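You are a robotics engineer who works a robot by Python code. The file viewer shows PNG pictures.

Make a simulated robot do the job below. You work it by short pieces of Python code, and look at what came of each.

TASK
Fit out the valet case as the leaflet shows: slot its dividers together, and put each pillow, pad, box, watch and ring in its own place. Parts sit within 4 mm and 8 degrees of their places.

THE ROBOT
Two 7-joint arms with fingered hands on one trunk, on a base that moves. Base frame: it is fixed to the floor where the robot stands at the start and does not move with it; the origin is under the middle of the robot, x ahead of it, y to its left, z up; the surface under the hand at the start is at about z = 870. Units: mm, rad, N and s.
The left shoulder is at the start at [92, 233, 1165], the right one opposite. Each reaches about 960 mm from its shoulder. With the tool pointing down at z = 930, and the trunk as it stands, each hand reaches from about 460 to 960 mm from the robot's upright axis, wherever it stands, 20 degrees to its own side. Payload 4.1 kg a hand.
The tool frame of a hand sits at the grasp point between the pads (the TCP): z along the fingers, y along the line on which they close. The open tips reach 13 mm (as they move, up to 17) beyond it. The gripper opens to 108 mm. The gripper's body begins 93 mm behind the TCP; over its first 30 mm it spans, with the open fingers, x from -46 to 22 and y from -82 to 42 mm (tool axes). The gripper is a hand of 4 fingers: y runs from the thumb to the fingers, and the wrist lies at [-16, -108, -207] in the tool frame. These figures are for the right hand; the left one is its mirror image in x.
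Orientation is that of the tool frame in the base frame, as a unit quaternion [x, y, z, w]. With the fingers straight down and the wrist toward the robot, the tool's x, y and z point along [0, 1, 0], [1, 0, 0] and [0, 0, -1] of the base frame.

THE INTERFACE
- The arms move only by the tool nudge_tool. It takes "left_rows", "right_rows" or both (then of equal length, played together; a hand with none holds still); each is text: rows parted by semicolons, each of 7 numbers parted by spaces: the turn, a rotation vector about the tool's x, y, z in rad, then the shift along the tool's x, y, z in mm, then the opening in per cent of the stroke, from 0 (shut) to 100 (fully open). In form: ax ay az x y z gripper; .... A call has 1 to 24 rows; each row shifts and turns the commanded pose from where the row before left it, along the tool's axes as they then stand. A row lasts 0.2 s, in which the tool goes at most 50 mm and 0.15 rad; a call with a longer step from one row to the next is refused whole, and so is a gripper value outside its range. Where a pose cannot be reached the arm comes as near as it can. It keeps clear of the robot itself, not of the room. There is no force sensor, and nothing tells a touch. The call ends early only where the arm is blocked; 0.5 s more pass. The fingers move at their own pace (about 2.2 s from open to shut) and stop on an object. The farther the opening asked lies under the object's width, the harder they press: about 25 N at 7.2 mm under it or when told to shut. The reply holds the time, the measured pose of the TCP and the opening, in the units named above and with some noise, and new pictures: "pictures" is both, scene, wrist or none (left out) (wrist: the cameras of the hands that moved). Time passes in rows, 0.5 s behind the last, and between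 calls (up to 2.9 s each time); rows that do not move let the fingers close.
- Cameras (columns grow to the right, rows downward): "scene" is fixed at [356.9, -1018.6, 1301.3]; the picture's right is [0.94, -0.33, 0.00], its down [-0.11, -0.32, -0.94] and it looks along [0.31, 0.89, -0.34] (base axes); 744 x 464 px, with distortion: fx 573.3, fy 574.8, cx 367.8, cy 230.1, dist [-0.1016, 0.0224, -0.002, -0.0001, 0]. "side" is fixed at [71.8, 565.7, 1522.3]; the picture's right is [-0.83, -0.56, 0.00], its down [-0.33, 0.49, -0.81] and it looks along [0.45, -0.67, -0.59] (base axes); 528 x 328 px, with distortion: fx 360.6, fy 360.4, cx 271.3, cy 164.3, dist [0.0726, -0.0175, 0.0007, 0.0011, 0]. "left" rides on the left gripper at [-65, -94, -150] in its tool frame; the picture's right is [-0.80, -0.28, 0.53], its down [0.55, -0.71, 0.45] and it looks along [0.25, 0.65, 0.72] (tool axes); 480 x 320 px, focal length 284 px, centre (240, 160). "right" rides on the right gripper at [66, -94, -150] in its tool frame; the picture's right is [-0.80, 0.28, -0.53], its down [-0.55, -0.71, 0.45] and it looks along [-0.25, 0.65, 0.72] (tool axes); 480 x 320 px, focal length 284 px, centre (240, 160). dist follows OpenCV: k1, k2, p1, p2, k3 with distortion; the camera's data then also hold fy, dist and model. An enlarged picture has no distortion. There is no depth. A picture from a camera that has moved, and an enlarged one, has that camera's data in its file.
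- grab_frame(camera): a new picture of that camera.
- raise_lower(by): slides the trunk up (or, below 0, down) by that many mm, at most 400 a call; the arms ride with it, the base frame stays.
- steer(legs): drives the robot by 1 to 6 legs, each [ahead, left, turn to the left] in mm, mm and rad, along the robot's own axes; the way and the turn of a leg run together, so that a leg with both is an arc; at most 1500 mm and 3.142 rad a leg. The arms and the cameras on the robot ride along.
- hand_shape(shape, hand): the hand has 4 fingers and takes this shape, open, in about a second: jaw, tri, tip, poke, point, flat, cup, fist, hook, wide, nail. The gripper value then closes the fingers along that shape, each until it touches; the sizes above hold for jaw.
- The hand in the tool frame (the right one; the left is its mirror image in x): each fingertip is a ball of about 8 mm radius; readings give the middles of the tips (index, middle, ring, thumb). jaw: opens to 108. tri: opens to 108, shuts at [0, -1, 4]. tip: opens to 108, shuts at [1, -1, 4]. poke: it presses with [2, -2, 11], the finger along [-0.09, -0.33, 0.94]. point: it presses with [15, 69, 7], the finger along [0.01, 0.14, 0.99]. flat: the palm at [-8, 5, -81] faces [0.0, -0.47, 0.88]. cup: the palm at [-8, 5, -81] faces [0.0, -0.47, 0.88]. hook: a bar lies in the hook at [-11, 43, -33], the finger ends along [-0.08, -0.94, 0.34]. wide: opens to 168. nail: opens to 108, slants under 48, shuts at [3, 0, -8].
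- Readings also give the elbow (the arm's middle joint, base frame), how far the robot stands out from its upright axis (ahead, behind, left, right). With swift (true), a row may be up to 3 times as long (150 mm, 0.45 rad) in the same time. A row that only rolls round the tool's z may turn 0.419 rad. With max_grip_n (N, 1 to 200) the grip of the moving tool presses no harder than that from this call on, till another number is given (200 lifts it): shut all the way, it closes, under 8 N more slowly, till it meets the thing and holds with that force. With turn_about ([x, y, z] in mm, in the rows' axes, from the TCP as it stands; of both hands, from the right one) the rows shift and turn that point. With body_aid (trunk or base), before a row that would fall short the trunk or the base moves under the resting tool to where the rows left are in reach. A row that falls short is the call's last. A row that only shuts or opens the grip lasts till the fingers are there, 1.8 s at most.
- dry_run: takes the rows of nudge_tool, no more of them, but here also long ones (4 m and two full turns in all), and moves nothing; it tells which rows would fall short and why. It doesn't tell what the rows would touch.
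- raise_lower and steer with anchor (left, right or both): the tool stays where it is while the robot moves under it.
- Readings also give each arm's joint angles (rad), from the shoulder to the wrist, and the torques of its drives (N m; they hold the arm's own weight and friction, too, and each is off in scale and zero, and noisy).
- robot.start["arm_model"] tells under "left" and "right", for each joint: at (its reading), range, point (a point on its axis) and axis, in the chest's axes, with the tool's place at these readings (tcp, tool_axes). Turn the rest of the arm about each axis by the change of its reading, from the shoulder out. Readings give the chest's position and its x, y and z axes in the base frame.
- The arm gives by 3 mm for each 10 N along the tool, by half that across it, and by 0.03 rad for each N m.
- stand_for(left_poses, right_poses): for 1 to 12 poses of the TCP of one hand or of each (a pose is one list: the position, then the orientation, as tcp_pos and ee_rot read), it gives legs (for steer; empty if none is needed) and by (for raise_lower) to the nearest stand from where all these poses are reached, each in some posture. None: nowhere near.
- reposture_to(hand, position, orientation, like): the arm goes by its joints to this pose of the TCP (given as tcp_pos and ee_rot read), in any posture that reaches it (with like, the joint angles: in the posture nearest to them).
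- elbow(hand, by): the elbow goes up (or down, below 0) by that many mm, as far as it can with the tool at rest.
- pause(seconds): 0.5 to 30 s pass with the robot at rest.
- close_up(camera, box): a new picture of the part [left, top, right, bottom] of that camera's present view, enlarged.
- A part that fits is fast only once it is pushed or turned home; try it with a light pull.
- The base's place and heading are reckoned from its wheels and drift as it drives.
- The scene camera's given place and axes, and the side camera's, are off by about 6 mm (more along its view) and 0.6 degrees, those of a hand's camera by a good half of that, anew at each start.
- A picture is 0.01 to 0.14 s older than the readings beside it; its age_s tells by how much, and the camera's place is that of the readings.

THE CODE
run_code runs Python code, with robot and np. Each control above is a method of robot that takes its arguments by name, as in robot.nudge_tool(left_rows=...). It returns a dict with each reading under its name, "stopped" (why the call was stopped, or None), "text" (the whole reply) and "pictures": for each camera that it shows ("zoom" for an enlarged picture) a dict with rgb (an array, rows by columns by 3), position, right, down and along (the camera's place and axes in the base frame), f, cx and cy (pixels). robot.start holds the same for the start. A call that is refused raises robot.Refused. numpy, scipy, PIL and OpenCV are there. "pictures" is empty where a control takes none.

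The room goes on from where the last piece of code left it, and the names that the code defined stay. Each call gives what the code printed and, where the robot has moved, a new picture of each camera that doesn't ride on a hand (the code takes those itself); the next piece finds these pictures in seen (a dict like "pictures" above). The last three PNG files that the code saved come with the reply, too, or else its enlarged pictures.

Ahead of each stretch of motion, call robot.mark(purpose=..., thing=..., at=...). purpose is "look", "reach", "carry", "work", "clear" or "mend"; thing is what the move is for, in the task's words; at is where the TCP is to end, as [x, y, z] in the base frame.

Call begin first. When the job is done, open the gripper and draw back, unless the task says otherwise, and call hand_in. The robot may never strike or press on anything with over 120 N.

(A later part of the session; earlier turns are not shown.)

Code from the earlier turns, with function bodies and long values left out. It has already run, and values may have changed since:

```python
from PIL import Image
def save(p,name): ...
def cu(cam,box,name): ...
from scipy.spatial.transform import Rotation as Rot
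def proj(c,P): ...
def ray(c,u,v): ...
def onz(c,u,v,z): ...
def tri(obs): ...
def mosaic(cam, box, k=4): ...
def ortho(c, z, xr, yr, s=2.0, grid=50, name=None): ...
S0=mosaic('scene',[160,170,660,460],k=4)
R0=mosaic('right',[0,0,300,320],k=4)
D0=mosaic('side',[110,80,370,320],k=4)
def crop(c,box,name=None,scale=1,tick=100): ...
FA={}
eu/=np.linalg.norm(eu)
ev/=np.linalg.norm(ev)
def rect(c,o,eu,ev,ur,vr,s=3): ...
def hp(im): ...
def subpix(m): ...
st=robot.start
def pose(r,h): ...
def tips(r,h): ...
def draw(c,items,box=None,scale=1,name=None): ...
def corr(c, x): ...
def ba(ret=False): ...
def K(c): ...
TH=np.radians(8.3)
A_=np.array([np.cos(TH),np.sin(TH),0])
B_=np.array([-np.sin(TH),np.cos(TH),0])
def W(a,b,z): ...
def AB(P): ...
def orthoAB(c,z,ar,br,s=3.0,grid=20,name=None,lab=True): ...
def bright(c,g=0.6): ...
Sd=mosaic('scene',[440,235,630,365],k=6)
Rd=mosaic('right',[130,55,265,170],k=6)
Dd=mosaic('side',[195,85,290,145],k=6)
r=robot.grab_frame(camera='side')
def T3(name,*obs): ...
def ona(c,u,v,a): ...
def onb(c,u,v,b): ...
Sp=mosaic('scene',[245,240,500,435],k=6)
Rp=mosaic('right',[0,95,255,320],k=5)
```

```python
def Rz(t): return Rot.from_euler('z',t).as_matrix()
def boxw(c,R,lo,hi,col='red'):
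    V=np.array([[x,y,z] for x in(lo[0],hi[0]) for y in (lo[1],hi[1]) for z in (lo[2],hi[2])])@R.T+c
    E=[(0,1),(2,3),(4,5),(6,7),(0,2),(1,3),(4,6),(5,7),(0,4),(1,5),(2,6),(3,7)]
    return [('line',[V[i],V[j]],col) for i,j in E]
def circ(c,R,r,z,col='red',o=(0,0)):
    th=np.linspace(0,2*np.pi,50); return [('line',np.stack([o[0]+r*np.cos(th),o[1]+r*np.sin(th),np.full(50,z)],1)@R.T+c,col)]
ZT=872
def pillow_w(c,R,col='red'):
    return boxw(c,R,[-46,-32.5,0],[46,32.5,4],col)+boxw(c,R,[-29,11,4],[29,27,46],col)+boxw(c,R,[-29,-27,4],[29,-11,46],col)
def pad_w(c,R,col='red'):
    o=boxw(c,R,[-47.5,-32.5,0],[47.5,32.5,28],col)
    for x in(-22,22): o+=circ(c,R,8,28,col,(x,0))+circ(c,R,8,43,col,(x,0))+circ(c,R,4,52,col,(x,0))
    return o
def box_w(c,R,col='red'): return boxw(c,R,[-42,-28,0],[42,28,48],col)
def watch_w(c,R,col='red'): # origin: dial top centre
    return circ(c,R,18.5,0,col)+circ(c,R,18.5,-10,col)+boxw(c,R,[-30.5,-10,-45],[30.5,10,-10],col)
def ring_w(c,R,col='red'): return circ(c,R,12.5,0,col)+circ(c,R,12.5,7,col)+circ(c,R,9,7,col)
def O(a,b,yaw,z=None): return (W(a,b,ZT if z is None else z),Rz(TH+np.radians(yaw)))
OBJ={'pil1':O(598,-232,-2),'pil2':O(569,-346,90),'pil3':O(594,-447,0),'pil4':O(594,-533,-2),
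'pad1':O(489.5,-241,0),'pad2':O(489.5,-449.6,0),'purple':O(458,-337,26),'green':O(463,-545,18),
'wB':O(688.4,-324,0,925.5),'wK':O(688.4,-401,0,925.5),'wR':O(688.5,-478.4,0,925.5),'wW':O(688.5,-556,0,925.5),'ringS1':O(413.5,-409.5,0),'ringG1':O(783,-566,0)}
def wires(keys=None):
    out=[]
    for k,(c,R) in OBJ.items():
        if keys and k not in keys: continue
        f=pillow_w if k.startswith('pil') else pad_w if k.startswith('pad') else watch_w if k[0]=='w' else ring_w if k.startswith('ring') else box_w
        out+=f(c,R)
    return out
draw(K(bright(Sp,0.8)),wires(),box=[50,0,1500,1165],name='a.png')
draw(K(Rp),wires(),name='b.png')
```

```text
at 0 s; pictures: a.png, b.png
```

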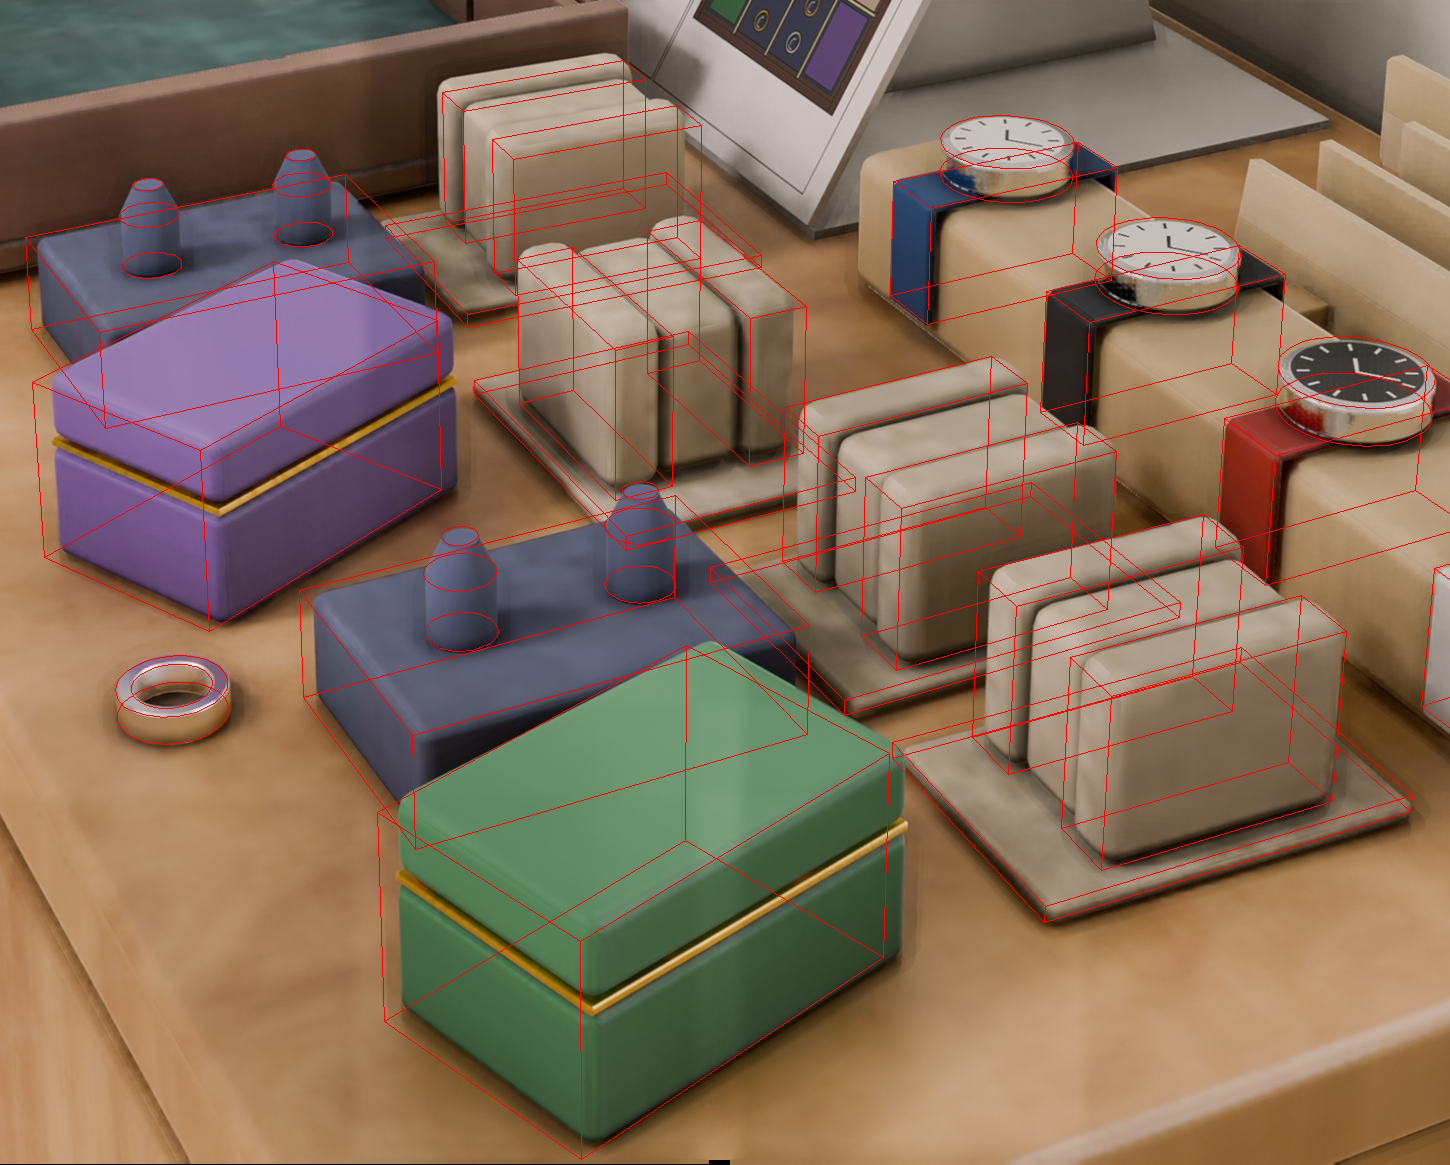

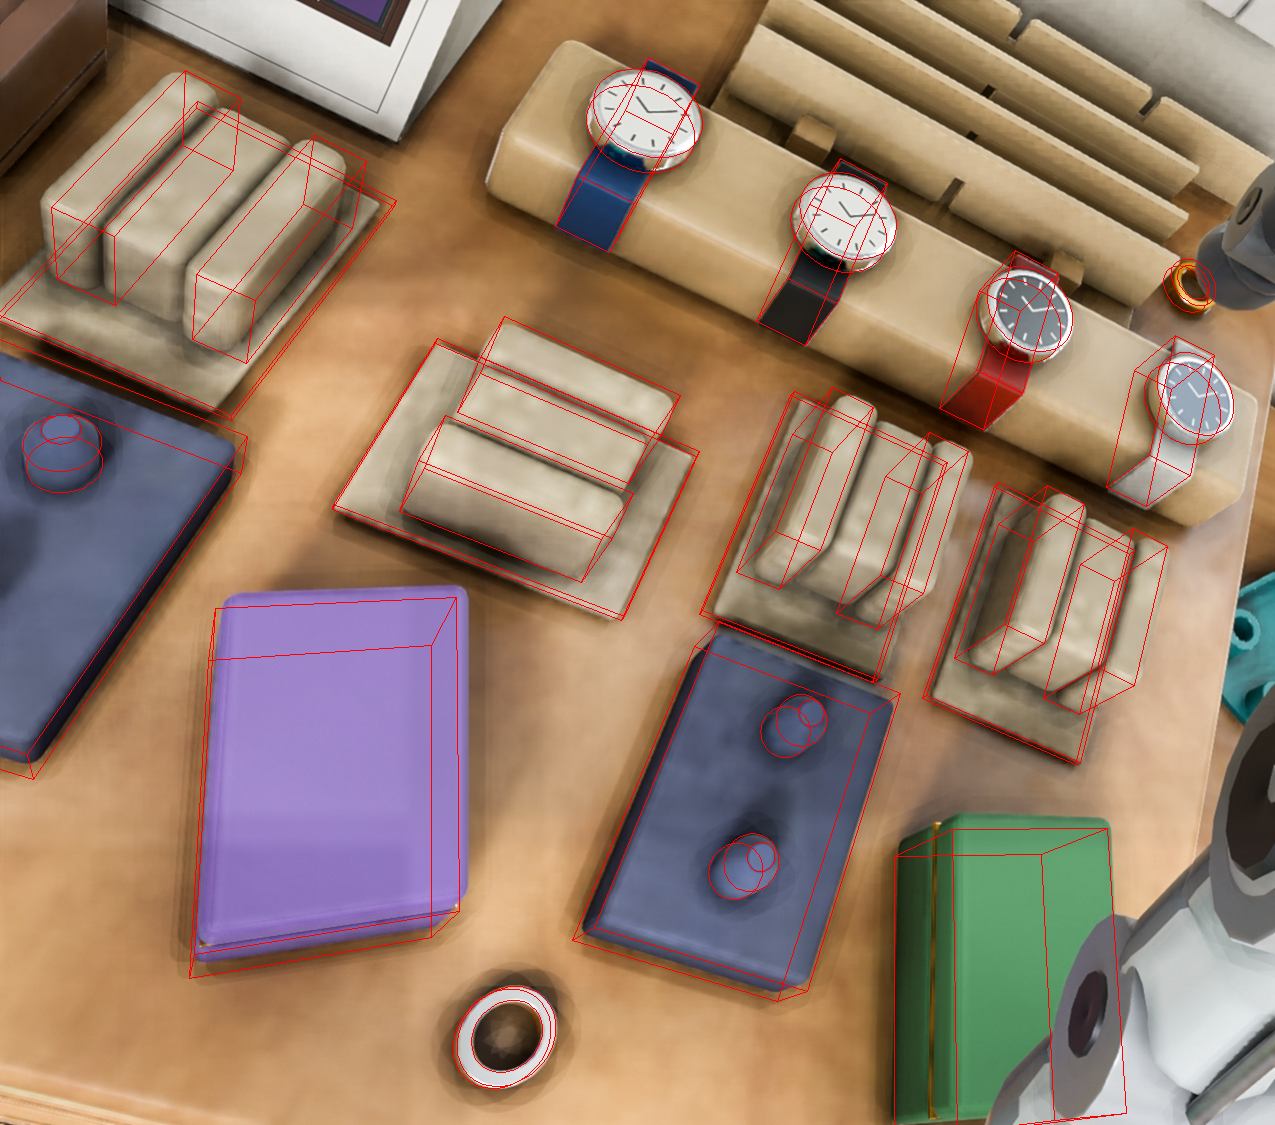

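```python
AM=robot.start['arm_model']
def fk(h,q,chest=None,pts=False):
    m=AM[h]; R=np.eye(3); t=np.zeros(3); P=[]; AX=[]
    for i in range(7):
        ax=np.array(m['axis'][i]); ax=ax/np.linalg.norm(ax); p=np.array(m['point'][i])
        P.append(R@p+t); AX.append(R@ax)
        Ri=Rot.from_rotvec(ax*(q[i]-m['at'][i])).as_matrix(); t=R@(p-Ri@p)+t; R=R@Ri
    tcp=R@np.array(m['tcp'])+t; Rt=R@np.array(m['tool_axes']).T
    cp,cR=chest if chest is not None else CH
    if pts: return cR@tcp+cp,cR@Rt,np.array(P)@cR.T+cp,np.array(AX)@cR.T
    return cR@tcp+cp,cR@Rt
CH=(np.array(st['chest position']),np.array(st['chest axes']).T)
def ik(h,p,R,q0,chest=None,it=100):
    q=np.array(q0,float); rg=np.array(AM[h]['range'])
    for k in range(it):
        pp,RR_,P,AX=fk(h,q,chest,True)
        e=np.r_[(p-pp)/300,Rot.from_matrix(R@RR_.T).as_rotvec()]
        if np.linalg.norm(e)<1e-4: break
        J=np.vstack([np.cross(AX,pp-P).T/300,AX.T])
        w=np.minimum(1,np.minimum(q-rg[:,0],rg[:,1]-q)/0.3+0.02)
        Jw=J*w; dq=w*(Jw.T@np.linalg.solve(Jw@Jw.T+1e-4*np.eye(6),e)); dq*=min(1,0.2/np.abs(dq).max())
        q=np.clip(q+dq,rg[:,0]+0.02,rg[:,1]-0.02)
    return q,np.linalg.norm(e[:3])*300,np.linalg.norm(e[3:])
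RD=np.array([[0,1,0],[1,0,0],[0,0,-1.]]).T
def TR(yaw=0,pitch=0,roll=0):
    # yaw about vertical from the dresser's axis (deg); pitch>0: fingers lean forward (wrist back); roll about tool y
    return Rz(TH+np.radians(yaw))@RD@Rot.from_euler('x',-np.radians(pitch)).as_matrix()@Rot.from_euler('y',np.radians(roll)).as_matrix()
print(TR(0,10)[:,2])
qR=np.array(st['right_joint angles']); qL=np.array(st['left_joint angles'])
print(fk('right',qR)[0],fk('left',qL)[0])
tests={'long':(847,-405,908,0,8),'long0':(847,-405,908,0,0),'S3':(816,-430,908,0,0),'gold':(783,-566,880,0,0),'wW':(688,-556,912,0,0),'wW90':(688,-556,912,90,0),'green':(463,-545,912,18,0),'green108':(463,-545,912,108,0),
'ringS':(413,-410,880,0,0),'pil4':(594,-533,912,0,0),'pil4_90':(594,-533,912,90,0),
'placeL':(531,10,912,0,0),'placeS1':(531,41,912,90,0),'placeS3':(531,-100,912,90,0),'cellNL':(482,76,920,0,0),'cellNL90':(482,76,920,90,0),'cellFL':(580,76,920,0,0),'cellFL90':(580,76,920,90,0),'cellNR':(482,-135,920,0,0),'cellNR90':(482,-135,920,90,0)}
for k,(a,b,z,yaw,pi) in tests.items():
    q,e1,e2=ik('right',W(a,b,z),TR(yaw,pi),qR); P=fk('right',q,None,True)[2]
    print(k,W(a,b,z).round(0),q.round(2),round(e1,1),round(e2,3),'elbow',P[3].round(0))
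for nm,u,v in [('S2',188,733),('G2',408,826)]: print(nm,AB(onz(K(D0),u,v,877)))
```

```text
[ 0.17182935  0.02506719 -0.98480775]
[ 494.04998485 -354.77197578 1204.81678394] [ 659.12575748  122.57512958 1195.24561407]
long [ 897. -278.  908.] [ 1.36  0.77 -1.36  0.63 -1.48  0.66 -2.98] 3.7 0.173 elbow [ 441. -393. 1136.]
long0 [ 897. -278.  908.] [ 1.37  0.63 -1.16  0.39 -1.56  0.87 -2.98] 13.5 0.33 elbow [ 458. -346. 1129.]
S3 [ 870. -308.  908.] [ 1.31  0.78 -1.14  0.61 -1.62  0.88 -2.98] 4.7 0.239 elbow [ 436. -402. 1128.]
gold [ 857. -447.  880.] [ 1.2   0.82 -0.89  0.37 -1.56  0.9  -2.98] 26.8 0.657 elbow [ 419. -427. 1102.]
wW [ 761. -451.  912.] [ 1.03  1.19 -0.92  1.04 -1.61  0.91 -2.98] 3.3 0.273 elbow [ 323. -539. 1121.]
wW90 [ 761. -451.  912.] [ 1.15  0.64  1.24  0.25 -2.84  1.99 -2.98] 147.8 2.289 elbow [ 415. -424. 1074.]
green [ 537. -472.  912.] [-0.01  1.46  0.01  1.65 -1.52  0.97 -2.98] 27.9 0.574 elbow [ 101. -620. 1100.]
green108 [ 537. -472.  912.] [ 0.94  0.94 -0.46  0.63 -1.53  1.99 -2.98] 102.2 2.308 elbow [ 361. -492. 1060.]
ringS [ 468. -346.  880.] [ 0.17  1.46 -0.19  2.22 -2.05  1.08 -2.48] 0.0 0.0 elbow [ 132. -616. 1101.]
pil4 [ 665. -442.  912.] [ 1.03  1.45 -1.13  1.47 -1.57  0.77 -2.98] 1.0 0.023 elbow [ 252. -583. 1174.]
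pil4_90 [ 665. -442.  912.] [ 1.15  0.73  0.7   0.19 -2.78  1.93 -2.98] 59.8 2.33 elbow [ 411. -439. 1097.]
placeL [524.  87. 912.] [ 1.28  0.4  -1.01  1.88 -2.4   1.75 -1.8 ] 0.0 0.0 elbow [ 464. -272. 1070.]
placeS1 [520. 117. 912.] [ 1.16  0.48 -0.93  1.45 -1.6   1.2  -2.98] 18.8 0.827 elbow [ 447. -319. 1038.]
placeS3 [540. -22. 912.] [ 0.91  0.68 -0.67  1.51 -1.53  1.41 -2.98] 19.5 1.089 elbow [ 390. -414.  992.]
cellNL [466. 145. 920.] [ 1.38  0.24 -1.07  1.87 -2.38  1.84 -1.63] 0.0 0.0 elbow [ 468. -201. 1088.]
cellNL90 [466. 145. 920.] [ 1.4   0.54 -1.28  1.61 -1.44  0.91 -2.98] 19.2 0.595 elbow [ 467. -309. 1127.]
cellFL [563. 159. 920.] [ 1.36  0.24 -1.01  1.59 -2.43  1.68 -1.88] 0.0 0.0 elbow [ 468. -204. 1084.]
cellFL90 [563. 159. 920.] [ 1.21  0.34 -0.87  1.17 -1.61  1.25 -2.98] 27.7 0.974 elbow [ 457. -263. 1041.]
cellNR [496. -64. 920.] [ 1.1   0.77 -0.86  2.22 -2.3   1.74 -1.88] 0.0 0.0 elbow [ 413. -422. 1063.]
cellNR90 [496. -64. 920.] [ 0.72  0.58 -0.35  1.71 -1.68  1.69 -2.98] 15.6 1.011 elbow [ 352. -405.  928.]
S2 [600.93446761 184.67448206 877.        ]
G2 [459.72568703 183.98022351 877.        ]
at 0 s; pictures: none, as the robot has not moved
```

```python
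qB=qR.copy(); qB[4]+=np.pi; qB[5]*=-1; qB[6]+=np.pi
print(qB, fk('right',qB)[0])
for k,(a,b,z,yaw,pi) in tests.items():
    q,e1,e2=ik('right',W(a,b,z),TR(yaw,pi),qB); P=fk('right',q,None,True)[2]
    print(k,W(a,b,z).round(0),q.round(2),round(e1,1),round(e2,3),'elbow',P[3].round(0))
def quat(R): return [float(v) for v in Rot.from_matrix(R).as_quat()]
def PZ(a,b,z,yaw=0,pi=0): return [float(v) for v in W(a,b,z)]+quat(TR(yaw,pi))
for ks in (['long'],['long0'],['gold'],['long0','gold','S3','cellNL','placeS1','green','ringS','cellFL','wW','pil4']):
    r=robot.stand_for(right_poses=[PZ(*tests[k]) for k in ks]); print(ks,r['text'])
```

```text
[ 1.07        1.534      -0.246       1.892       1.54459265 -1.73
  0.62659265] [ 555.02394097 -460.30685105 1251.08048975]
long [ 897. -278.  908.] [ 1.12  0.64 -0.77  1.03  0.86 -0.96  0.39] 0.0 0.0 elbow [ 431. -380. 1052.]
long0 [ 897. -278.  908.] [ 1.24  0.58 -0.81  0.81  0.99 -1.05  0.27] 0.0 0.0 elbow [ 452. -344. 1083.]
S3 [ 870. -308.  908.] [ 1.14  0.69 -0.77  1.03  0.97 -1.1   0.32] 0.0 0.0 elbow [ 430. -393. 1066.]
gold [ 857. -447.  880.] [ 1.1   0.77 -0.67  0.81  1.12 -1.03 -0.03] 0.0 0.0 elbow [ 413. -425. 1069.]
wW [ 761. -451.  912.] [ 0.83  1.03 -0.56  1.44  1.08 -1.16  0.28] 0.0 0.0 elbow [ 323. -523. 1048.]
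wW90 [ 761. -451.  912.] [ 1.33  0.74 -0.6   0.36  1.58 -1.87 -1.79] 43.7 0.036 elbow [ 441. -393. 1146.]
green [ 537. -472.  912.] [ 0.07  1.39 -0.01  2.08  1.4  -1.06  0.07] 0.0 0.0 elbow [ 115. -615. 1076.]
green108 [ 537. -472.  912.] [ 0.66  1.19 -0.31  1.51  1.98 -1.94 -1.53] 0.0 0.0 elbow [ 260. -569. 1064.]
ringS [ 468. -346.  880.] [ 0.18  1.56 -0.54  2.49  0.67 -1.01  1.13] 16.1 0.032 elbow [ 125. -619. 1128.]
pil4 [ 665. -442.  912.] [ 0.57  1.21 -0.45  1.84  1.06 -1.17  0.48] 0.0 0.0 elbow [ 240. -575. 1050.]
pil4_90 [ 665. -442.  912.] [ 0.96  0.96 -0.42  1.07  1.75 -1.85 -1.43] 0.0 0.0 elbow [ 360. -496. 1071.]
placeL [524.  87. 912.] [ 1.25  0.41 -1.27  2.15  0.67 -1.79  1.68] 0.0 0.0 elbow [ 459. -278. 1052.]
placeS1 [520. 117. 912.] [ 1.12  0.42 -0.92  1.9   1.39 -1.3  -0.18] 0.0 0.0 elbow [ 444. -298. 1018.]
placeS3 [540. -22. 912.] [ 0.97  0.67 -0.74  2.01  1.53 -1.39 -0.37] 0.0 0.0 elbow [ 402. -404. 1006.]
cellNL [466. 145. 920.] [ 1.29  0.22 -1.29  2.14  0.69 -1.93  1.81] 0.0 0.0 elbow [ 459. -205. 1048.]
cellNL90 [466. 145. 920.] [ 1.18  0.41 -1.02  2.02  1.33 -1.23  0.01] 0.0 0.0 elbow [ 452. -288. 1034.]
cellFL [563. 159. 920.] [ 1.33  0.24 -1.26  1.87  0.69 -1.71  1.61] 0.0 0.0 elbow [ 464. -209. 1065.]
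cellFL90 [563. 159. 920.] [ 1.22  0.31 -0.92  1.66  1.42 -1.28 -0.28] 0.0 0.0 elbow [ 457. -248. 1039.]
cellNR [496. -64. 920.] [ 0.87  0.62 -0.96  2.47  0.56 -1.96  1.38] 0.0 0.0 elbow [ 384. -395.  963.]
cellNR90 [496. -64. 920.] [ 0.88  0.78 -0.67  2.19  1.58 -1.4  -0.32] 0.0 0.0 elbow [ 372. -449. 1003.]
['long'] legs: [[75.0, 0.0, 0.0], [0.0, 0.0, 0.262]]
by: 0.0
['long0'] legs: [[75.0, 0.0, 0.0], [0.0, 0.0, 0.262]]
by: 0.0
['gold'] legs: [[75.0, -75.0, 0.0], [0.0, 0.0, 0.262]]
by: 0.0
['long0', 'gold', 'S3', 'cellNL', 'placeS1', 'green', 'ringS', 'cellFL', 'wW', 'pil4'] legs: [[75.0, 0.0, 0.0], [0.0, 0.0, 0.262]]
by: 0.0
at 0 s; pictures: scene, side
```

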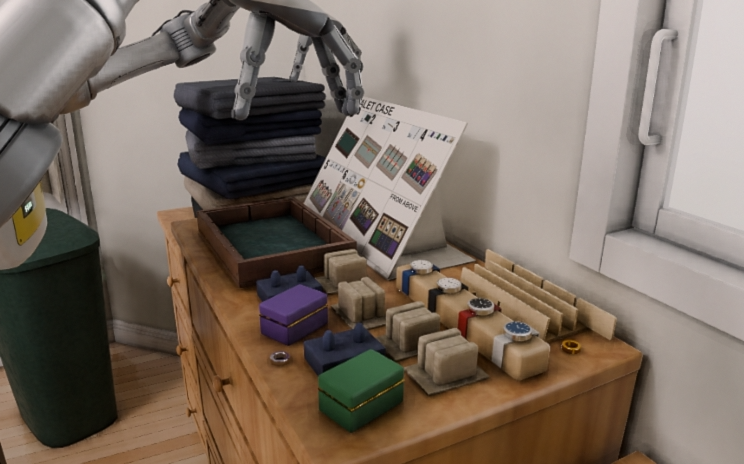

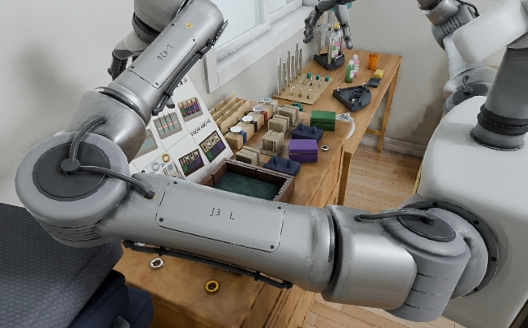

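```python
Sq=mosaic('scene',[140,60,350,240],k=3); Sq['cam']='scene'
Dq=mosaic('side',[0,170,290,328],k=3); Dq['cam']='side'
draw(bright(Sq),[],scale=1.5,name='a.png'); draw(bright(Dq),[],scale=1.3,name='b.png')
r=robot.grab_frame(camera='left'); L1=r['pictures']['left']; L1['cam']='left'
draw(bright(L1),[],scale=2,name='c.png')
```

```text
at 0 s; pictures: a.png, b.png, c.png
```

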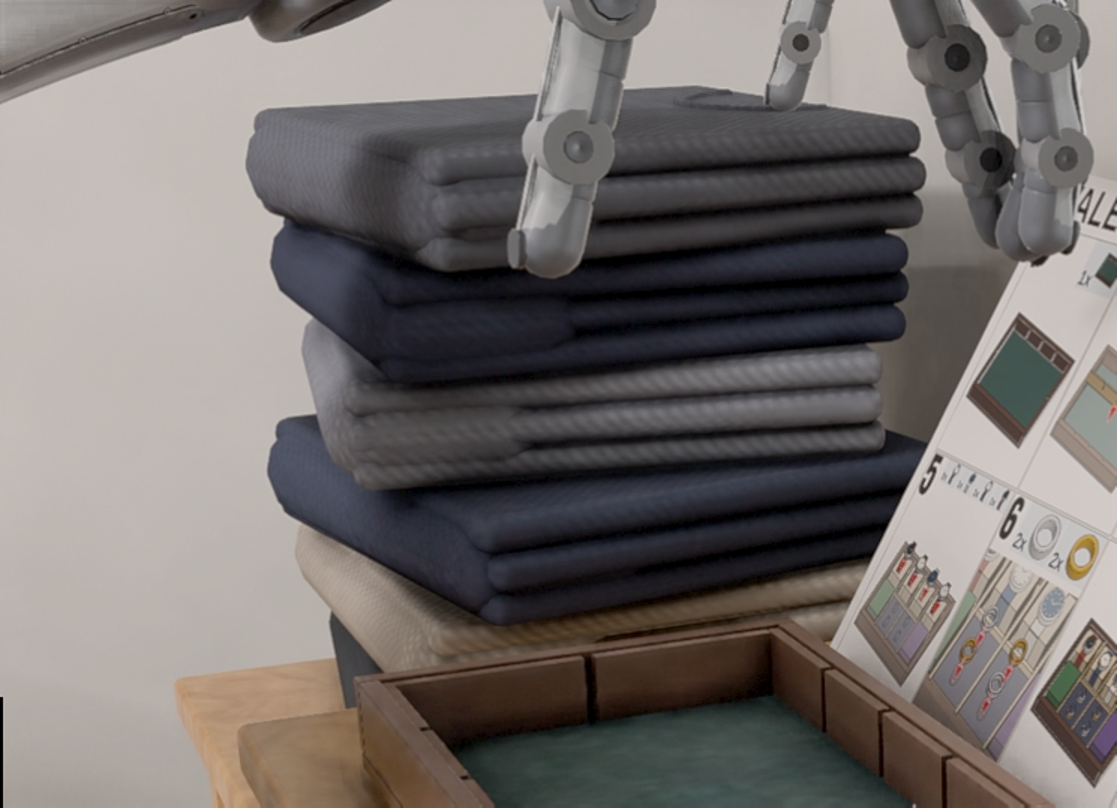

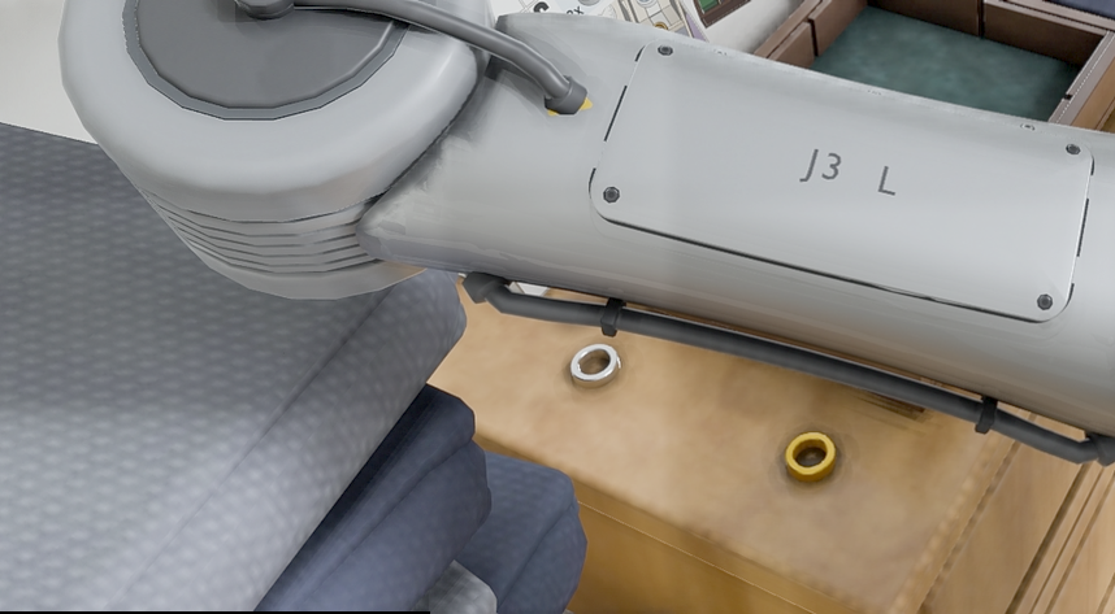

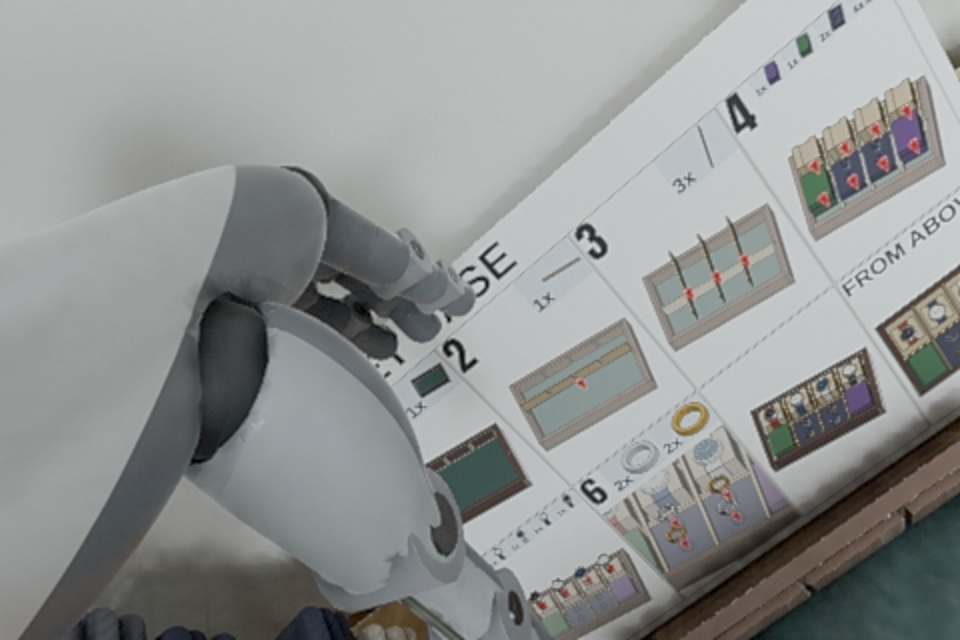

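```python
T3('pile top near right',(Sq,425,150,1.5),(Dq,440,275,1.3))
T3('navy near right',(Sq,490,520,1.5),(Dq,565,478,1.3))
print(AB(onz(K(Dq),475/1.3,435/1.3,872)),AB(onz(K(Dq),905/1.3,600/1.3,872)), AB(onz(K(Sq),240/1.5,725/1.5,872)))
for b in (300,350,400,600): print(b,AB(onb(K(Sq),425/1.5,150/1.5,b)).round(0),AB(onb(K(Sq),920/1.5,125/1.5,b)).round(0),AB(onb(K(Sq),260/1.5,112/1.5,b)).round(0))
print('leaflet top',AB(FA['TL']+105*eu-215*ev),AB(FA['TL']-305*eu-215*ev))
print(AB(st['left_elbow']),AB(st['left_tcp_pos']))
```

```text
pile top near right [ 509.5  318.4 1137.6] [9.8, 9.8]
navy near right [524.  282.1 950.8] [2.6, 2.6]
[632.81569234 245.86580287 872.        ] [377.33385771 230.2072468  872.        ] [379.85044982 236.23336803 872.        ]
300 [ 513.  300. 1146.] [ 791.  300. 1147.] [ 433.  300. 1169.]
350 [ 524.  350. 1141.] [ 812.  350. 1141.] [ 441.  350. 1164.]
400 [ 535.  400. 1135.] [ 834.  400. 1136.] [ 449.  400. 1159.]
600 [ 579.  600. 1113.] [ 920.  600. 1113.] [ 481.  600. 1140.]
leaflet top [ 824.22514532 -257.23119364 1144.35953723] [ 815.04261299  152.61926495 1150.54683837]
[ 468.30584247  353.29766191 1258.9       ] [ 674.49778864   23.78115043 1195.2       ]
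at 0 s; pictures: none, as the robot has not moved
```

```python
def segd(p1,q1,p2,q2):
    t=np.linspace(0,1,25)[:,None]; A=p1+(q1-p1)*t; d=q2-p2
    u=np.clip((A-p2)@d/(d@d+1e-9),0,1)[:,None]; return np.linalg.norm(A-(p2+u*d),axis=1).min()
def caps(h,q,chest=None):
    p,R,P,AX=fk(h,q,chest,True); sx=1 if h=='right' else -1
    cam=p+R@np.array([66*sx,-94,-150]); palm=p+R@np.array([-10*sx,-15,-90])
    return [(P[1],P[3],68),(P[3],P[5],55),(P[5],P[6],50),(P[6],palm,55),(palm,p,55),(cam,P[6],30)]
def boxd(P,lo,hi):
    Q=AB(P); return np.linalg.norm(np.maximum(0,np.maximum(np.array(lo)-Q,Q-np.array(hi))),axis=-1)
OBS={'pile':([490,275,700],[850,620,1145]),'dresser':([350,-640,0],[880,250,928]),'wall':([873,-2000,0],[1000,2000,3000])}
def clear(h,q,keys=('pile','dresser'),n=None,chest=None):
    out={}
    for k in keys:
        out[k]=min(boxd(a+(b-a)*np.linspace(0,1,15)[:,None],*OBS[k]).min()-r for a,b,r in caps(h,q,chest)[:n])
    return out
def handcam(h,p,R):
    sx=1 if h=='right' else -1
    return dict(position=p+R@np.array([65.5*sx,-93.5,-149]),right=R@np.array([-0.798,0.283*sx,-0.532*sx]),down=R@np.array([-0.548*sx,-0.7075,0.446]),along=R@np.array([-0.25*sx,0.6477,0.7195]),f=284,cx=240,cy=160)
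cc=[W(a,b,920) for a in (430,531,632) for b in (-170,-25,120)]
res=[]
for a in (260,320,380,440):
  for b in (280,340,400,460):
    for z in (900,1000,1100,1220):
      for yaw in (-60,-30,0):
        q,e1,e2=ik('left',W(a,b,z),TR(yaw),qL,it=60)
        if e1>1 or e2>0.01: continue
        cl=clear('left',q)
        occ=min(segd(D0['position'],c,p1,p2)-r for c in cc for p1,p2,r in caps('left',q)[0:])
        uv=proj(handcam('left',W(a,b,z),TR(yaw)),np.array(cc)); vis=((uv[:,0]>230)&(uv[:,0]<480)&(uv[:,1]>0)&(uv[:,1]<320)).sum()
        if min(cl.values())>20: res.append((round(occ),vis,a,b,z,yaw,{k:round(v) for k,v in cl.items()},q.round(2),fk('left',q,None,True)[2][3].round(0)))
res.sort(key=lambda r:-r[0])
for r in res[:25]: print(r)
```

```text
(147, np.int64(0), 260, 460, 900, -60, {'pile': 174, 'dresser': 173}, array([-0.88,  0.82,  1.09,  2.46,  1.92, -1.53, -0.79]), array([-182.,  505., 1008.]))
(112, np.int64(0), 320, 460, 900, -60, {'pile': 114, 'dresser': 157}, array([ 1.25,  2.43, -1.78,  2.36,  2.39, -0.7 , -1.27]), array([ -78.,  546., 1305.]))
(112, np.int64(1), 380, 460, 1000, -60, {'pile': 54, 'dresser': 167}, array([ 1.26,  2.4 , -1.44,  2.25,  2.48, -0.93, -1.06]), array([ -66.,  550., 1310.]))
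(104, np.int64(0), 380, 460, 900, -60, {'pile': 54, 'dresser': 155}, array([ 1.09,  2.26, -1.59,  2.26,  2.48, -0.65, -1.26]), array([ -15.,  569., 1313.]))
(93, np.int64(0), 380, 460, 1000, -30, {'pile': 55, 'dresser': 167}, array([ 1.15,  2.53, -1.43,  2.46,  2.16, -0.57, -0.41]), array([ -99.,  516., 1336.]))
(92, np.int64(0), 380, 400, 900, -60, {'pile': 54, 'dresser': 95}, array([ 0.93,  2.24, -1.42,  2.44,  2.35, -0.48, -1.04]), array([   2.,  568., 1326.]))
(80, np.int64(1), 380, 400, 1000, -60, {'pile': 54, 'dresser': 111}, array([ 1.18,  2.39, -1.32,  2.42,  2.44, -0.8 , -0.9 ]), array([ -57.,  547., 1324.]))
(80, np.int64(0), 380, 460, 900, -30, {'pile': 55, 'dresser': 155}, array([ 0.63,  2.36, -1.63,  2.44,  0.77,  0.11,  0.62]), array([  -7.,  540., 1366.]))
(78, np.int64(4), 380, 460, 1100, -60, {'pile': 54, 'dresser': 216}, array([ 1.35,  2.43, -1.22,  2.16,  2.56, -1.2 , -0.91]), array([ -81.,  545., 1306.]))
(48, np.int64(3), 380, 460, 1100, -30, {'pile': 55, 'dresser': 216}, array([ 1.61,  2.55, -1.35,  2.38,  2.16, -1.07, -0.21]), array([-123.,  537., 1257.]))
(42, np.int64(8), 440, 460, 1220, -60, {'pile': 35, 'dresser': 253}, array([ 1.21,  2.23, -0.8 ,  1.84,  2.58, -1.45, -0.72]), array([  -7.,  568., 1322.]))
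(31, np.int64(4), 380, 400, 1100, -60, {'pile': 54, 'dresser': 173}, array([ 1.38,  2.42, -1.15,  2.32,  2.52, -1.1 , -0.73]), array([ -77.,  547., 1304.]))
(30, np.int64(9), 380, 460, 1220, -60, {'pile': 78, 'dresser': 254}, array([ 1.36,  2.37, -0.91,  1.95,  2.63, -1.49, -0.73]), array([ -61.,  552., 1312.]))
(16, np.int64(8), 320, 460, 1220, -60, {'pile': 131, 'dresser': 257}, array([ 1.56,  2.48, -0.99,  2.04,  2.65, -1.58, -0.69]), array([-106.,  541., 1279.]))
(15, np.int64(9), 440, 400, 1220, -60, {'pile': 35, 'dresser': 253}, array([ 1.19,  2.21, -0.7 ,  1.99,  2.58, -1.35, -0.57]), array([  -2.,  568., 1324.]))
(13, np.int64(5), 440, 460, 1220, -30, {'pile': 35, 'dresser': 254}, array([ 1.3 ,  2.34, -0.86,  2.06,  2.33, -1.23, -0.17]), array([ -50.,  553., 1320.]))
(10, np.int64(6), 260, 460, 1220, -60, {'pile': 187, 'dresser': 264}, array([ 1.94,  2.55, -1.08,  2.11,  2.63, -1.8 , -0.5 ]), array([-118.,  552., 1202.]))
(9, np.int64(1), 380, 340, 1000, -60, {'pile': 54, 'dresser': 60}, array([ 0.54,  2.45, -0.76,  2.49,  2.8 , -0.51, -1.09]), array([   2.,  503., 1413.]))
(-13, np.int64(6), 320, 460, 1220, -30, {'pile': 131, 'dresser': 261}, array([ 1.8 ,  2.54, -1.04,  2.23,  2.36, -1.52, -0.08]), array([-124.,  544., 1230.]))
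(-14, np.int64(9), 440, 340, 1220, -60, {'pile': 35, 'dresser': 251}, array([ 1.15,  2.16, -0.57,  2.11,  2.54, -1.27, -0.39]), array([  16.,  573., 1323.]))
(-15, np.int64(6), 260, 460, 1220, -30, {'pile': 187, 'dresser': 273}, array([ 2.37,  2.55, -1.15,  2.28,  2.36, -1.92,  0.16]), array([ -75.,  574., 1132.]))
(-17, np.int64(5), 380, 340, 1100, -60, {'pile': 54, 'dresser': 139}, array([ 1.29,  2.39, -0.99,  2.46,  2.52, -0.98, -0.57]), array([ -63.,  547., 1320.]))
(-19, np.int64(6), 380, 460, 1220, -30, {'pile': 78, 'dresser': 256}, array([ 1.47,  2.47, -0.94,  2.15,  2.37, -1.31, -0.17]), array([-100.,  538., 1295.]))
(-20, np.int64(5), 440, 400, 1220, -30, {'pile': 35, 'dresser': 253}, array([ 1.29,  2.31, -0.76,  2.19,  2.29, -1.18,  0.03]), array([ -40.,  556., 1322.]))
(-22, np.int64(2), 260, 460, 1220, 0, {'pile': 187, 'dresser': 273}, array([ 2.35,  2.55, -1.07,  2.44,  2.16, -1.97,  0.63]), array([ -79.,  573., 1135.]))
at 0 s; pictures: none, as the robot has not moved
```

```python
def ikopt(h,p,R,q0,chest=None,it=60):
    rg=np.array(AM[h]['range']); q,e1,e2=ik(h,p,R,q0,chest)
    for k in range(it):
        pp,RR_,P,AX=fk(h,q,chest,True); J=np.vstack([np.cross(AX,pp-P).T/300,AX.T]); n=np.linalg.svd(J)[2][-1]
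        g=1/(q-rg[:,0]+.02)**2-1/(rg[:,1]-q+.02)**2; s=np.clip(n@g*0.02,-0.04,0.04)
        q,e1,e2=ik(h,p,R,np.clip(q+n*s,rg[:,0]+.02,rg[:,1]-.02),chest,it=5)
    return q,e1,e2,np.minimum(q-rg[:,0],rg[:,1]-q)
tests.update({'purple26':(462,-338,915,26,0),'purple116':(462,-338,915,116,0),'pad1':(489,-241,912,0,0),'pad1_90':(489,-241,912,90,0),'padC3':(482,-64,918,0,0),'padC3_90':(482,-64,918,90,0),'ringS90':(413,-410,880,60,0),'pil2':(569,-346,912,90,0)})
for k in ['long0','gold','green','green108','purple26','purple116','pad1','pad1_90','padC3','padC3_90','ringS','ringS90','pil2','pil4_90','placeL','placeS1','cellNL','cellNL90','cellFL','cellNR','cellNR90']:
    a,b,z,yaw,pi=tests[k]; s=k.ljust(10)
    for dz in (0,70,140):
        ch=(CH[0]+[0,0,dz],CH[1]); q,e1,e2,m=ikopt('right',W(a,b,z),TR(yaw,pi),[0.9,0.8,-0.7,1.6,1.2,-1.3,0],ch,it=25)
        s+=' | e%.0f m%.2f(j%d) el z%.0f cl%.0f'%(e1,m.min(),m.argmin()+1,fk('right',q,ch,True)[2][3][2],clear('right',q,('dresser',),2,ch)['dresser'])
    print(s)
```

```text
long0      | e0 m0.78(j4) el z1084 cl88 | e0 m0.68(j4) el z1124 cl128 | e0 m0.40(j4) el z1197 cl132
gold       | e0 m0.77(j4) el z1071 cl75 | e0 m0.63(j4) el z1116 cl104 | e11 m0.16(j4) el z1190 cl99
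green      | e0 m0.44(j4) el z1116 cl136 | e0 m0.47(j4) el z1151 cl136 | e0 m0.55(j4) el z1182 cl136
green108   | e0 m0.37(j6) el z1167 cl136 | e0 m0.43(j6) el z1195 cl136 | e0 m0.47(j6) el z1222 cl136
purple26   | e0 m0.07(j4) el z974 cl101 | e0 m0.12(j4) el z1065 cl131 | e0 m0.22(j4) el z1119 cl139
purple116  | e0 m0.54(j6) el z1131 cl139 | e0 m0.59(j4) el z1162 cl139 | e0 m0.64(j6) el z1192 cl139
pad1       | e0 m0.04(j4) el z913 cl29 | e0 m0.11(j4) el z962 cl71 | e0 m0.22(j4) el z1030 cl109
pad1_90    | e0 m0.39(j4) el z1077 cl109 | e0 m0.43(j4) el z1107 cl129 | e0 m0.50(j4) el z1139 cl136
padC3      | e0 m0.08(j4) el z1135 cl139 | e0 m0.16(j4) el z1127 cl131 | e0 m0.29(j4) el z1077 cl83
padC3_90   | e0 m0.33(j4) el z1061 cl65 | e0 m0.37(j4) el z1084 cl89 | e0 m0.45(j4) el z1111 cl118
ringS      | e16 m0.02(j4) el z1129 cl106 | e0 m0.08(j4) el z1153 cl110 | e0 m0.21(j4) el z1124 cl110
ringS90    | e0 m0.26(j4) el z1095 cl104 | e0 m0.31(j4) el z1129 cl104 | e0 m0.40(j4) el z1165 cl104
pil2       | e0 m0.63(j6) el z1098 cl121 | e0 m0.68(j6) el z1128 cl136 | e0 m0.73(j6) el z1160 cl136
pil4_90    | e0 m0.39(j6) el z1140 cl136 | e0 m0.43(j6) el z1167 cl136 | e0 m0.45(j6) el z1195 cl136
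placeL     | e0 m0.34(j4) el z1144 cl136 | e0 m0.41(j6) el z1135 cl136 | e0 m0.37(j6) el z1084 cl88
placeS1    | e0 m0.61(j4) el z1070 cl74 | e0 m0.65(j4) el z1092 cl96 | e0 m0.73(j4) el z1118 cl122
cellNL     | e0 m0.33(j4) el z1214 cl144 | e0 m0.33(j6) el z1159 cl144 | e0 m0.34(j6) el z1147 cl144
cellNL90   | e0 m0.49(j4) el z1073 cl77 | e0 m0.53(j4) el z1091 cl95 | e0 m0.61(j4) el z1113 cl117
cellFL     | e0 m0.48(j6) el z1145 cl144 | e0 m0.48(j6) el z1142 cl144 | e0 m0.46(j6) el z1113 cl117
cellNR     | e0 m0.03(j4) el z990 cl-2 | e0 m0.10(j4) el z1044 cl55 | e0 m0.23(j4) el z1033 cl76
cellNR90   | e0 m0.32(j4) el z1066 cl77 | e0 m0.35(j4) el z1092 cl105 | e0 m0.43(j4) el z1121 cl138
at 0 s; pictures: none, as the robot has not moved
```

```python
ch70=(CH[0]+[0,0,70],CH[1])
Rposes=[(531,10,912,0),(531,10,1000,0),(531,41,912,90),(531,41,1000,90),(482,76,920,90),(482,76,1000,90),(580,76,920,90),(580,76,1000,90),(580,76,920,0),(580,76,1000,0)]
RC=[caps('right',ikopt('right',W(a,b,z),TR(y),[0.9,0.8,-0.7,1.6,1.2,-1.3,0],ch70,it=15)[0],ch70) for a,b,z,y in Rposes]
res=[]
for a in (400,450,500,550):
  for b in (220,270,320):
    for z in (1050,1130,1210):
      for yaw in (-70,-45):
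       for pi in (0,-15):
        q,e1,e2=ik('left',W(a,b,z),TR(yaw,pi),qL,ch70,it=60)
        if e1>1 or e2>0.01: continue
        cl=clear('left',q,chest=ch70); LC=caps('left',q,ch70)
        if min(cl.values())<15: continue
        dR=[min(segd(a1,b1,a2,b2)-r1-r2 for a1,b1,r1 in rc[2:] for a2,b2,r2 in LC[2:]) for rc in RC]
        hc=handcam('left',W(a,b,z),TR(yaw,pi)); uv=proj(hc,np.array(cc)); vis=((uv[:,0]>230)&(uv[:,0]<480)&(uv[:,1]>0)&(uv[:,1]<320)).sum()
        res.append((round(np.linalg.norm(hc['position']-cc[4])),int(vis),a,b,z,yaw,pi,round(cl['pile']),round(min(dR[:8])),round(min(dR[8:])),q.round(1),fk('left',q,ch70,True)[2][3].round(0)))
res.sort(key=lambda r:r[0])
for r in res[:40]: print(r)
```

```text
(519, 8, 550, 220, 1210, -45, -15, 30, 93, 32, array([ 1.3,  1.5, -0.7,  2.2,  1.9, -1.6,  0.4]), array([ 261.,  570., 1308.]))
(520, 1, 400, 320, 1050, -70, -15, 23, 152, 103, array([ 0. ,  2.5, -0.2,  2.5,  2.5, -0.5, -0.8]), array([  93.,  485., 1507.]))
(521, 7, 550, 220, 1210, -45, 0, 30, 93, 32, array([ 1.1,  1.6, -0.6,  2.3,  1.8, -1.2,  0.4]), array([ 193.,  595., 1313.]))
(527, 9, 500, 220, 1210, -45, -15, 30, 83, 14, array([ 1.3,  1.6, -0.6,  2.3,  1.9, -1.5,  0.5]), array([ 228.,  582., 1318.]))
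(532, 9, 500, 220, 1210, -45, 0, 30, 83, 14, array([ 1.1,  1.8, -0.5,  2.4,  1.9, -1.1,  0.4]), array([ 145.,  599., 1336.]))
(536, 9, 550, 220, 1210, -70, -15, 30, 93, 32, array([ 1.3,  1.4, -0.6,  2.1,  2. , -1.6, -0. ]), array([ 274.,  565., 1300.]))
(539, 2, 400, 270, 1130, -70, -15, 32, 110, 66, array([ 0.3,  2.3, -0. ,  2.5,  2.4, -0.8, -0.4]), array([  59.,  519., 1476.]))
(540, 9, 450, 220, 1210, -45, -15, 39, 72, 20, array([ 1.2,  1.7, -0.5,  2.4,  2. , -1.5,  0.6]), array([ 191.,  591., 1332.]))
(543, 9, 550, 220, 1210, -70, 0, 30, 93, 32, array([ 1.1,  1.6, -0.5,  2.1,  2.1, -1.3, -0.1]), array([ 217.,  591., 1296.]))
(544, 8, 500, 220, 1210, -70, -15, 30, 83, 14, array([ 1.2,  1.5, -0.6,  2.2,  2.1, -1.5,  0.1]), array([ 240.,  579., 1310.]))
(545, 2, 400, 320, 1050, -70, 0, 31, 152, 114, array([ 0.6,  2.3, -0.8,  2.5,  2.5, -0.6, -0.9]), array([  28.,  553., 1429.]))
(548, 9, 450, 220, 1210, -45, 0, 39, 72, 20, array([ 0.5,  2.2, -0. ,  2.5,  2.1, -0.8,  0.3]), array([  57.,  559., 1426.]))
(552, 9, 500, 220, 1210, -70, 0, 30, 83, 14, array([ 1. ,  1.7, -0.4,  2.3,  2.2, -1.2, -0.1]), array([ 171.,  599., 1317.]))
(556, 6, 400, 270, 1130, -70, 0, 34, 114, 70, array([ 0.6,  2.3, -0.5,  2.5,  2.7, -0.7, -0.7]), array([  18.,  532., 1454.]))
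(556, 6, 450, 220, 1210, -70, -15, 39, 72, 20, array([ 1.2,  1.6, -0.5,  2.4,  2.2, -1.5,  0.1]), array([ 204.,  589., 1323.]))
(564, 6, 450, 270, 1210, -45, -15, 21, 118, 61, array([ 1.2,  1.8, -0.5,  2.4,  2.1, -1.4,  0.4]), array([ 128.,  597., 1350.]))
(565, 9, 450, 220, 1210, -70, 0, 39, 72, 20, array([ 1. ,  1.9, -0.4,  2.4,  2.3, -1.1, -0.1]), array([ 116.,  597., 1351.]))
(570, 2, 400, 320, 1130, -70, -15, 32, 160, 109, array([ 0.9,  2.2, -0.7,  2.5,  2.3, -1.1, -0.4]), array([  32.,  572., 1400.]))
(572, 5, 400, 220, 1210, -70, -15, 69, 75, 46, array([ 1.2,  1.7, -0.4,  2.5,  2.3, -1.4,  0.1]), array([ 164.,  595., 1339.]))
(574, 9, 450, 270, 1210, -45, 0, 21, 118, 61, array([ 1.1,  2.1, -0.6,  2.5,  2.2, -0.9,  0.2]), array([  30.,  575., 1393.]))
(581, 5, 400, 270, 1210, -45, -15, 56, 121, 80, array([ 1.1,  2. , -0.4,  2.5,  2.2, -1.3,  0.3]), array([  69.,  588., 1377.]))
(582, 6, 450, 270, 1210, -70, -15, 21, 118, 61, array([ 1.1,  1.8, -0.5,  2.3,  2.2, -1.4, -0.1]), array([ 146.,  598., 1341.]))
(583, 6, 400, 220, 1210, -70, 0, 69, 75, 46, array([ 0.9,  2.1, -0.3,  2.5,  2.5, -1. , -0.2]), array([  51.,  578., 1393.]))
(590, 6, 400, 320, 1130, -70, 0, 34, 163, 114, array([ 1.1,  2.3, -0.9,  2.4,  2.5, -0.9, -0.7]), array([ -12.,  561., 1402.]))
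(591, 6, 450, 320, 1210, -45, -15, 21, 167, 106, array([ 1.1,  2. , -0.6,  2.3,  2.2, -1.3,  0.1]), array([  74.,  590., 1372.]))
(594, 9, 450, 270, 1210, -70, 0, 21, 118, 61, array([ 1. ,  2. , -0.5,  2.3,  2.5, -1.1, -0.4]), array([  64.,  585., 1382.]))
(598, 4, 400, 270, 1210, -70, -15, 56, 121, 80, array([ 1.1,  1.9, -0.4,  2.4,  2.4, -1.3, -0.1]), array([  90.,  592., 1367.]))
(603, 9, 450, 320, 1210, -45, 0, 21, 167, 106, array([ 1.1,  2.2, -0.7,  2.4,  2.3, -0.9, -0.1]), array([  -3.,  565., 1399.]))
(607, 6, 400, 320, 1210, -45, -15, 56, 169, 122, array([ 1.2,  2.2, -0.6,  2.4,  2.3, -1.3,  0.1]), array([  17.,  573., 1393.]))
(611, 6, 400, 270, 1210, -70, 0, 56, 121, 80, array([ 1.1,  2.2, -0.6,  2.4,  2.6, -1. , -0.5]), array([  10.,  570., 1396.]))
(611, 5, 450, 320, 1210, -70, -15, 21, 167, 106, array([ 1.1,  1.9, -0.5,  2.2,  2.3, -1.4, -0.3]), array([  96.,  594., 1363.]))
(621, 9, 400, 320, 1210, -45, 0, 56, 169, 122, array([ 1.2,  2.4, -0.8,  2.5,  2.4, -0.9, -0.1]), array([ -57.,  542., 1404.]))
(626, 3, 400, 320, 1210, -70, -15, 56, 169, 122, array([ 1.1,  2.1, -0.5,  2.4,  2.4, -1.3, -0.4]), array([  37.,  578., 1389.]))
(626, 9, 450, 320, 1210, -70, 0, 21, 167, 106, array([ 1. ,  2.1, -0.6,  2.2,  2.6, -1.1, -0.6]), array([  34.,  575., 1395.]))
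(642, 6, 400, 320, 1210, -70, 0, 56, 169, 122, array([ 1.2,  2.3, -0.8,  2.3,  2.6, -1.1, -0.7]), array([ -17.,  561., 1399.]))
at 0 s; pictures: none, as the robot has not moved
```

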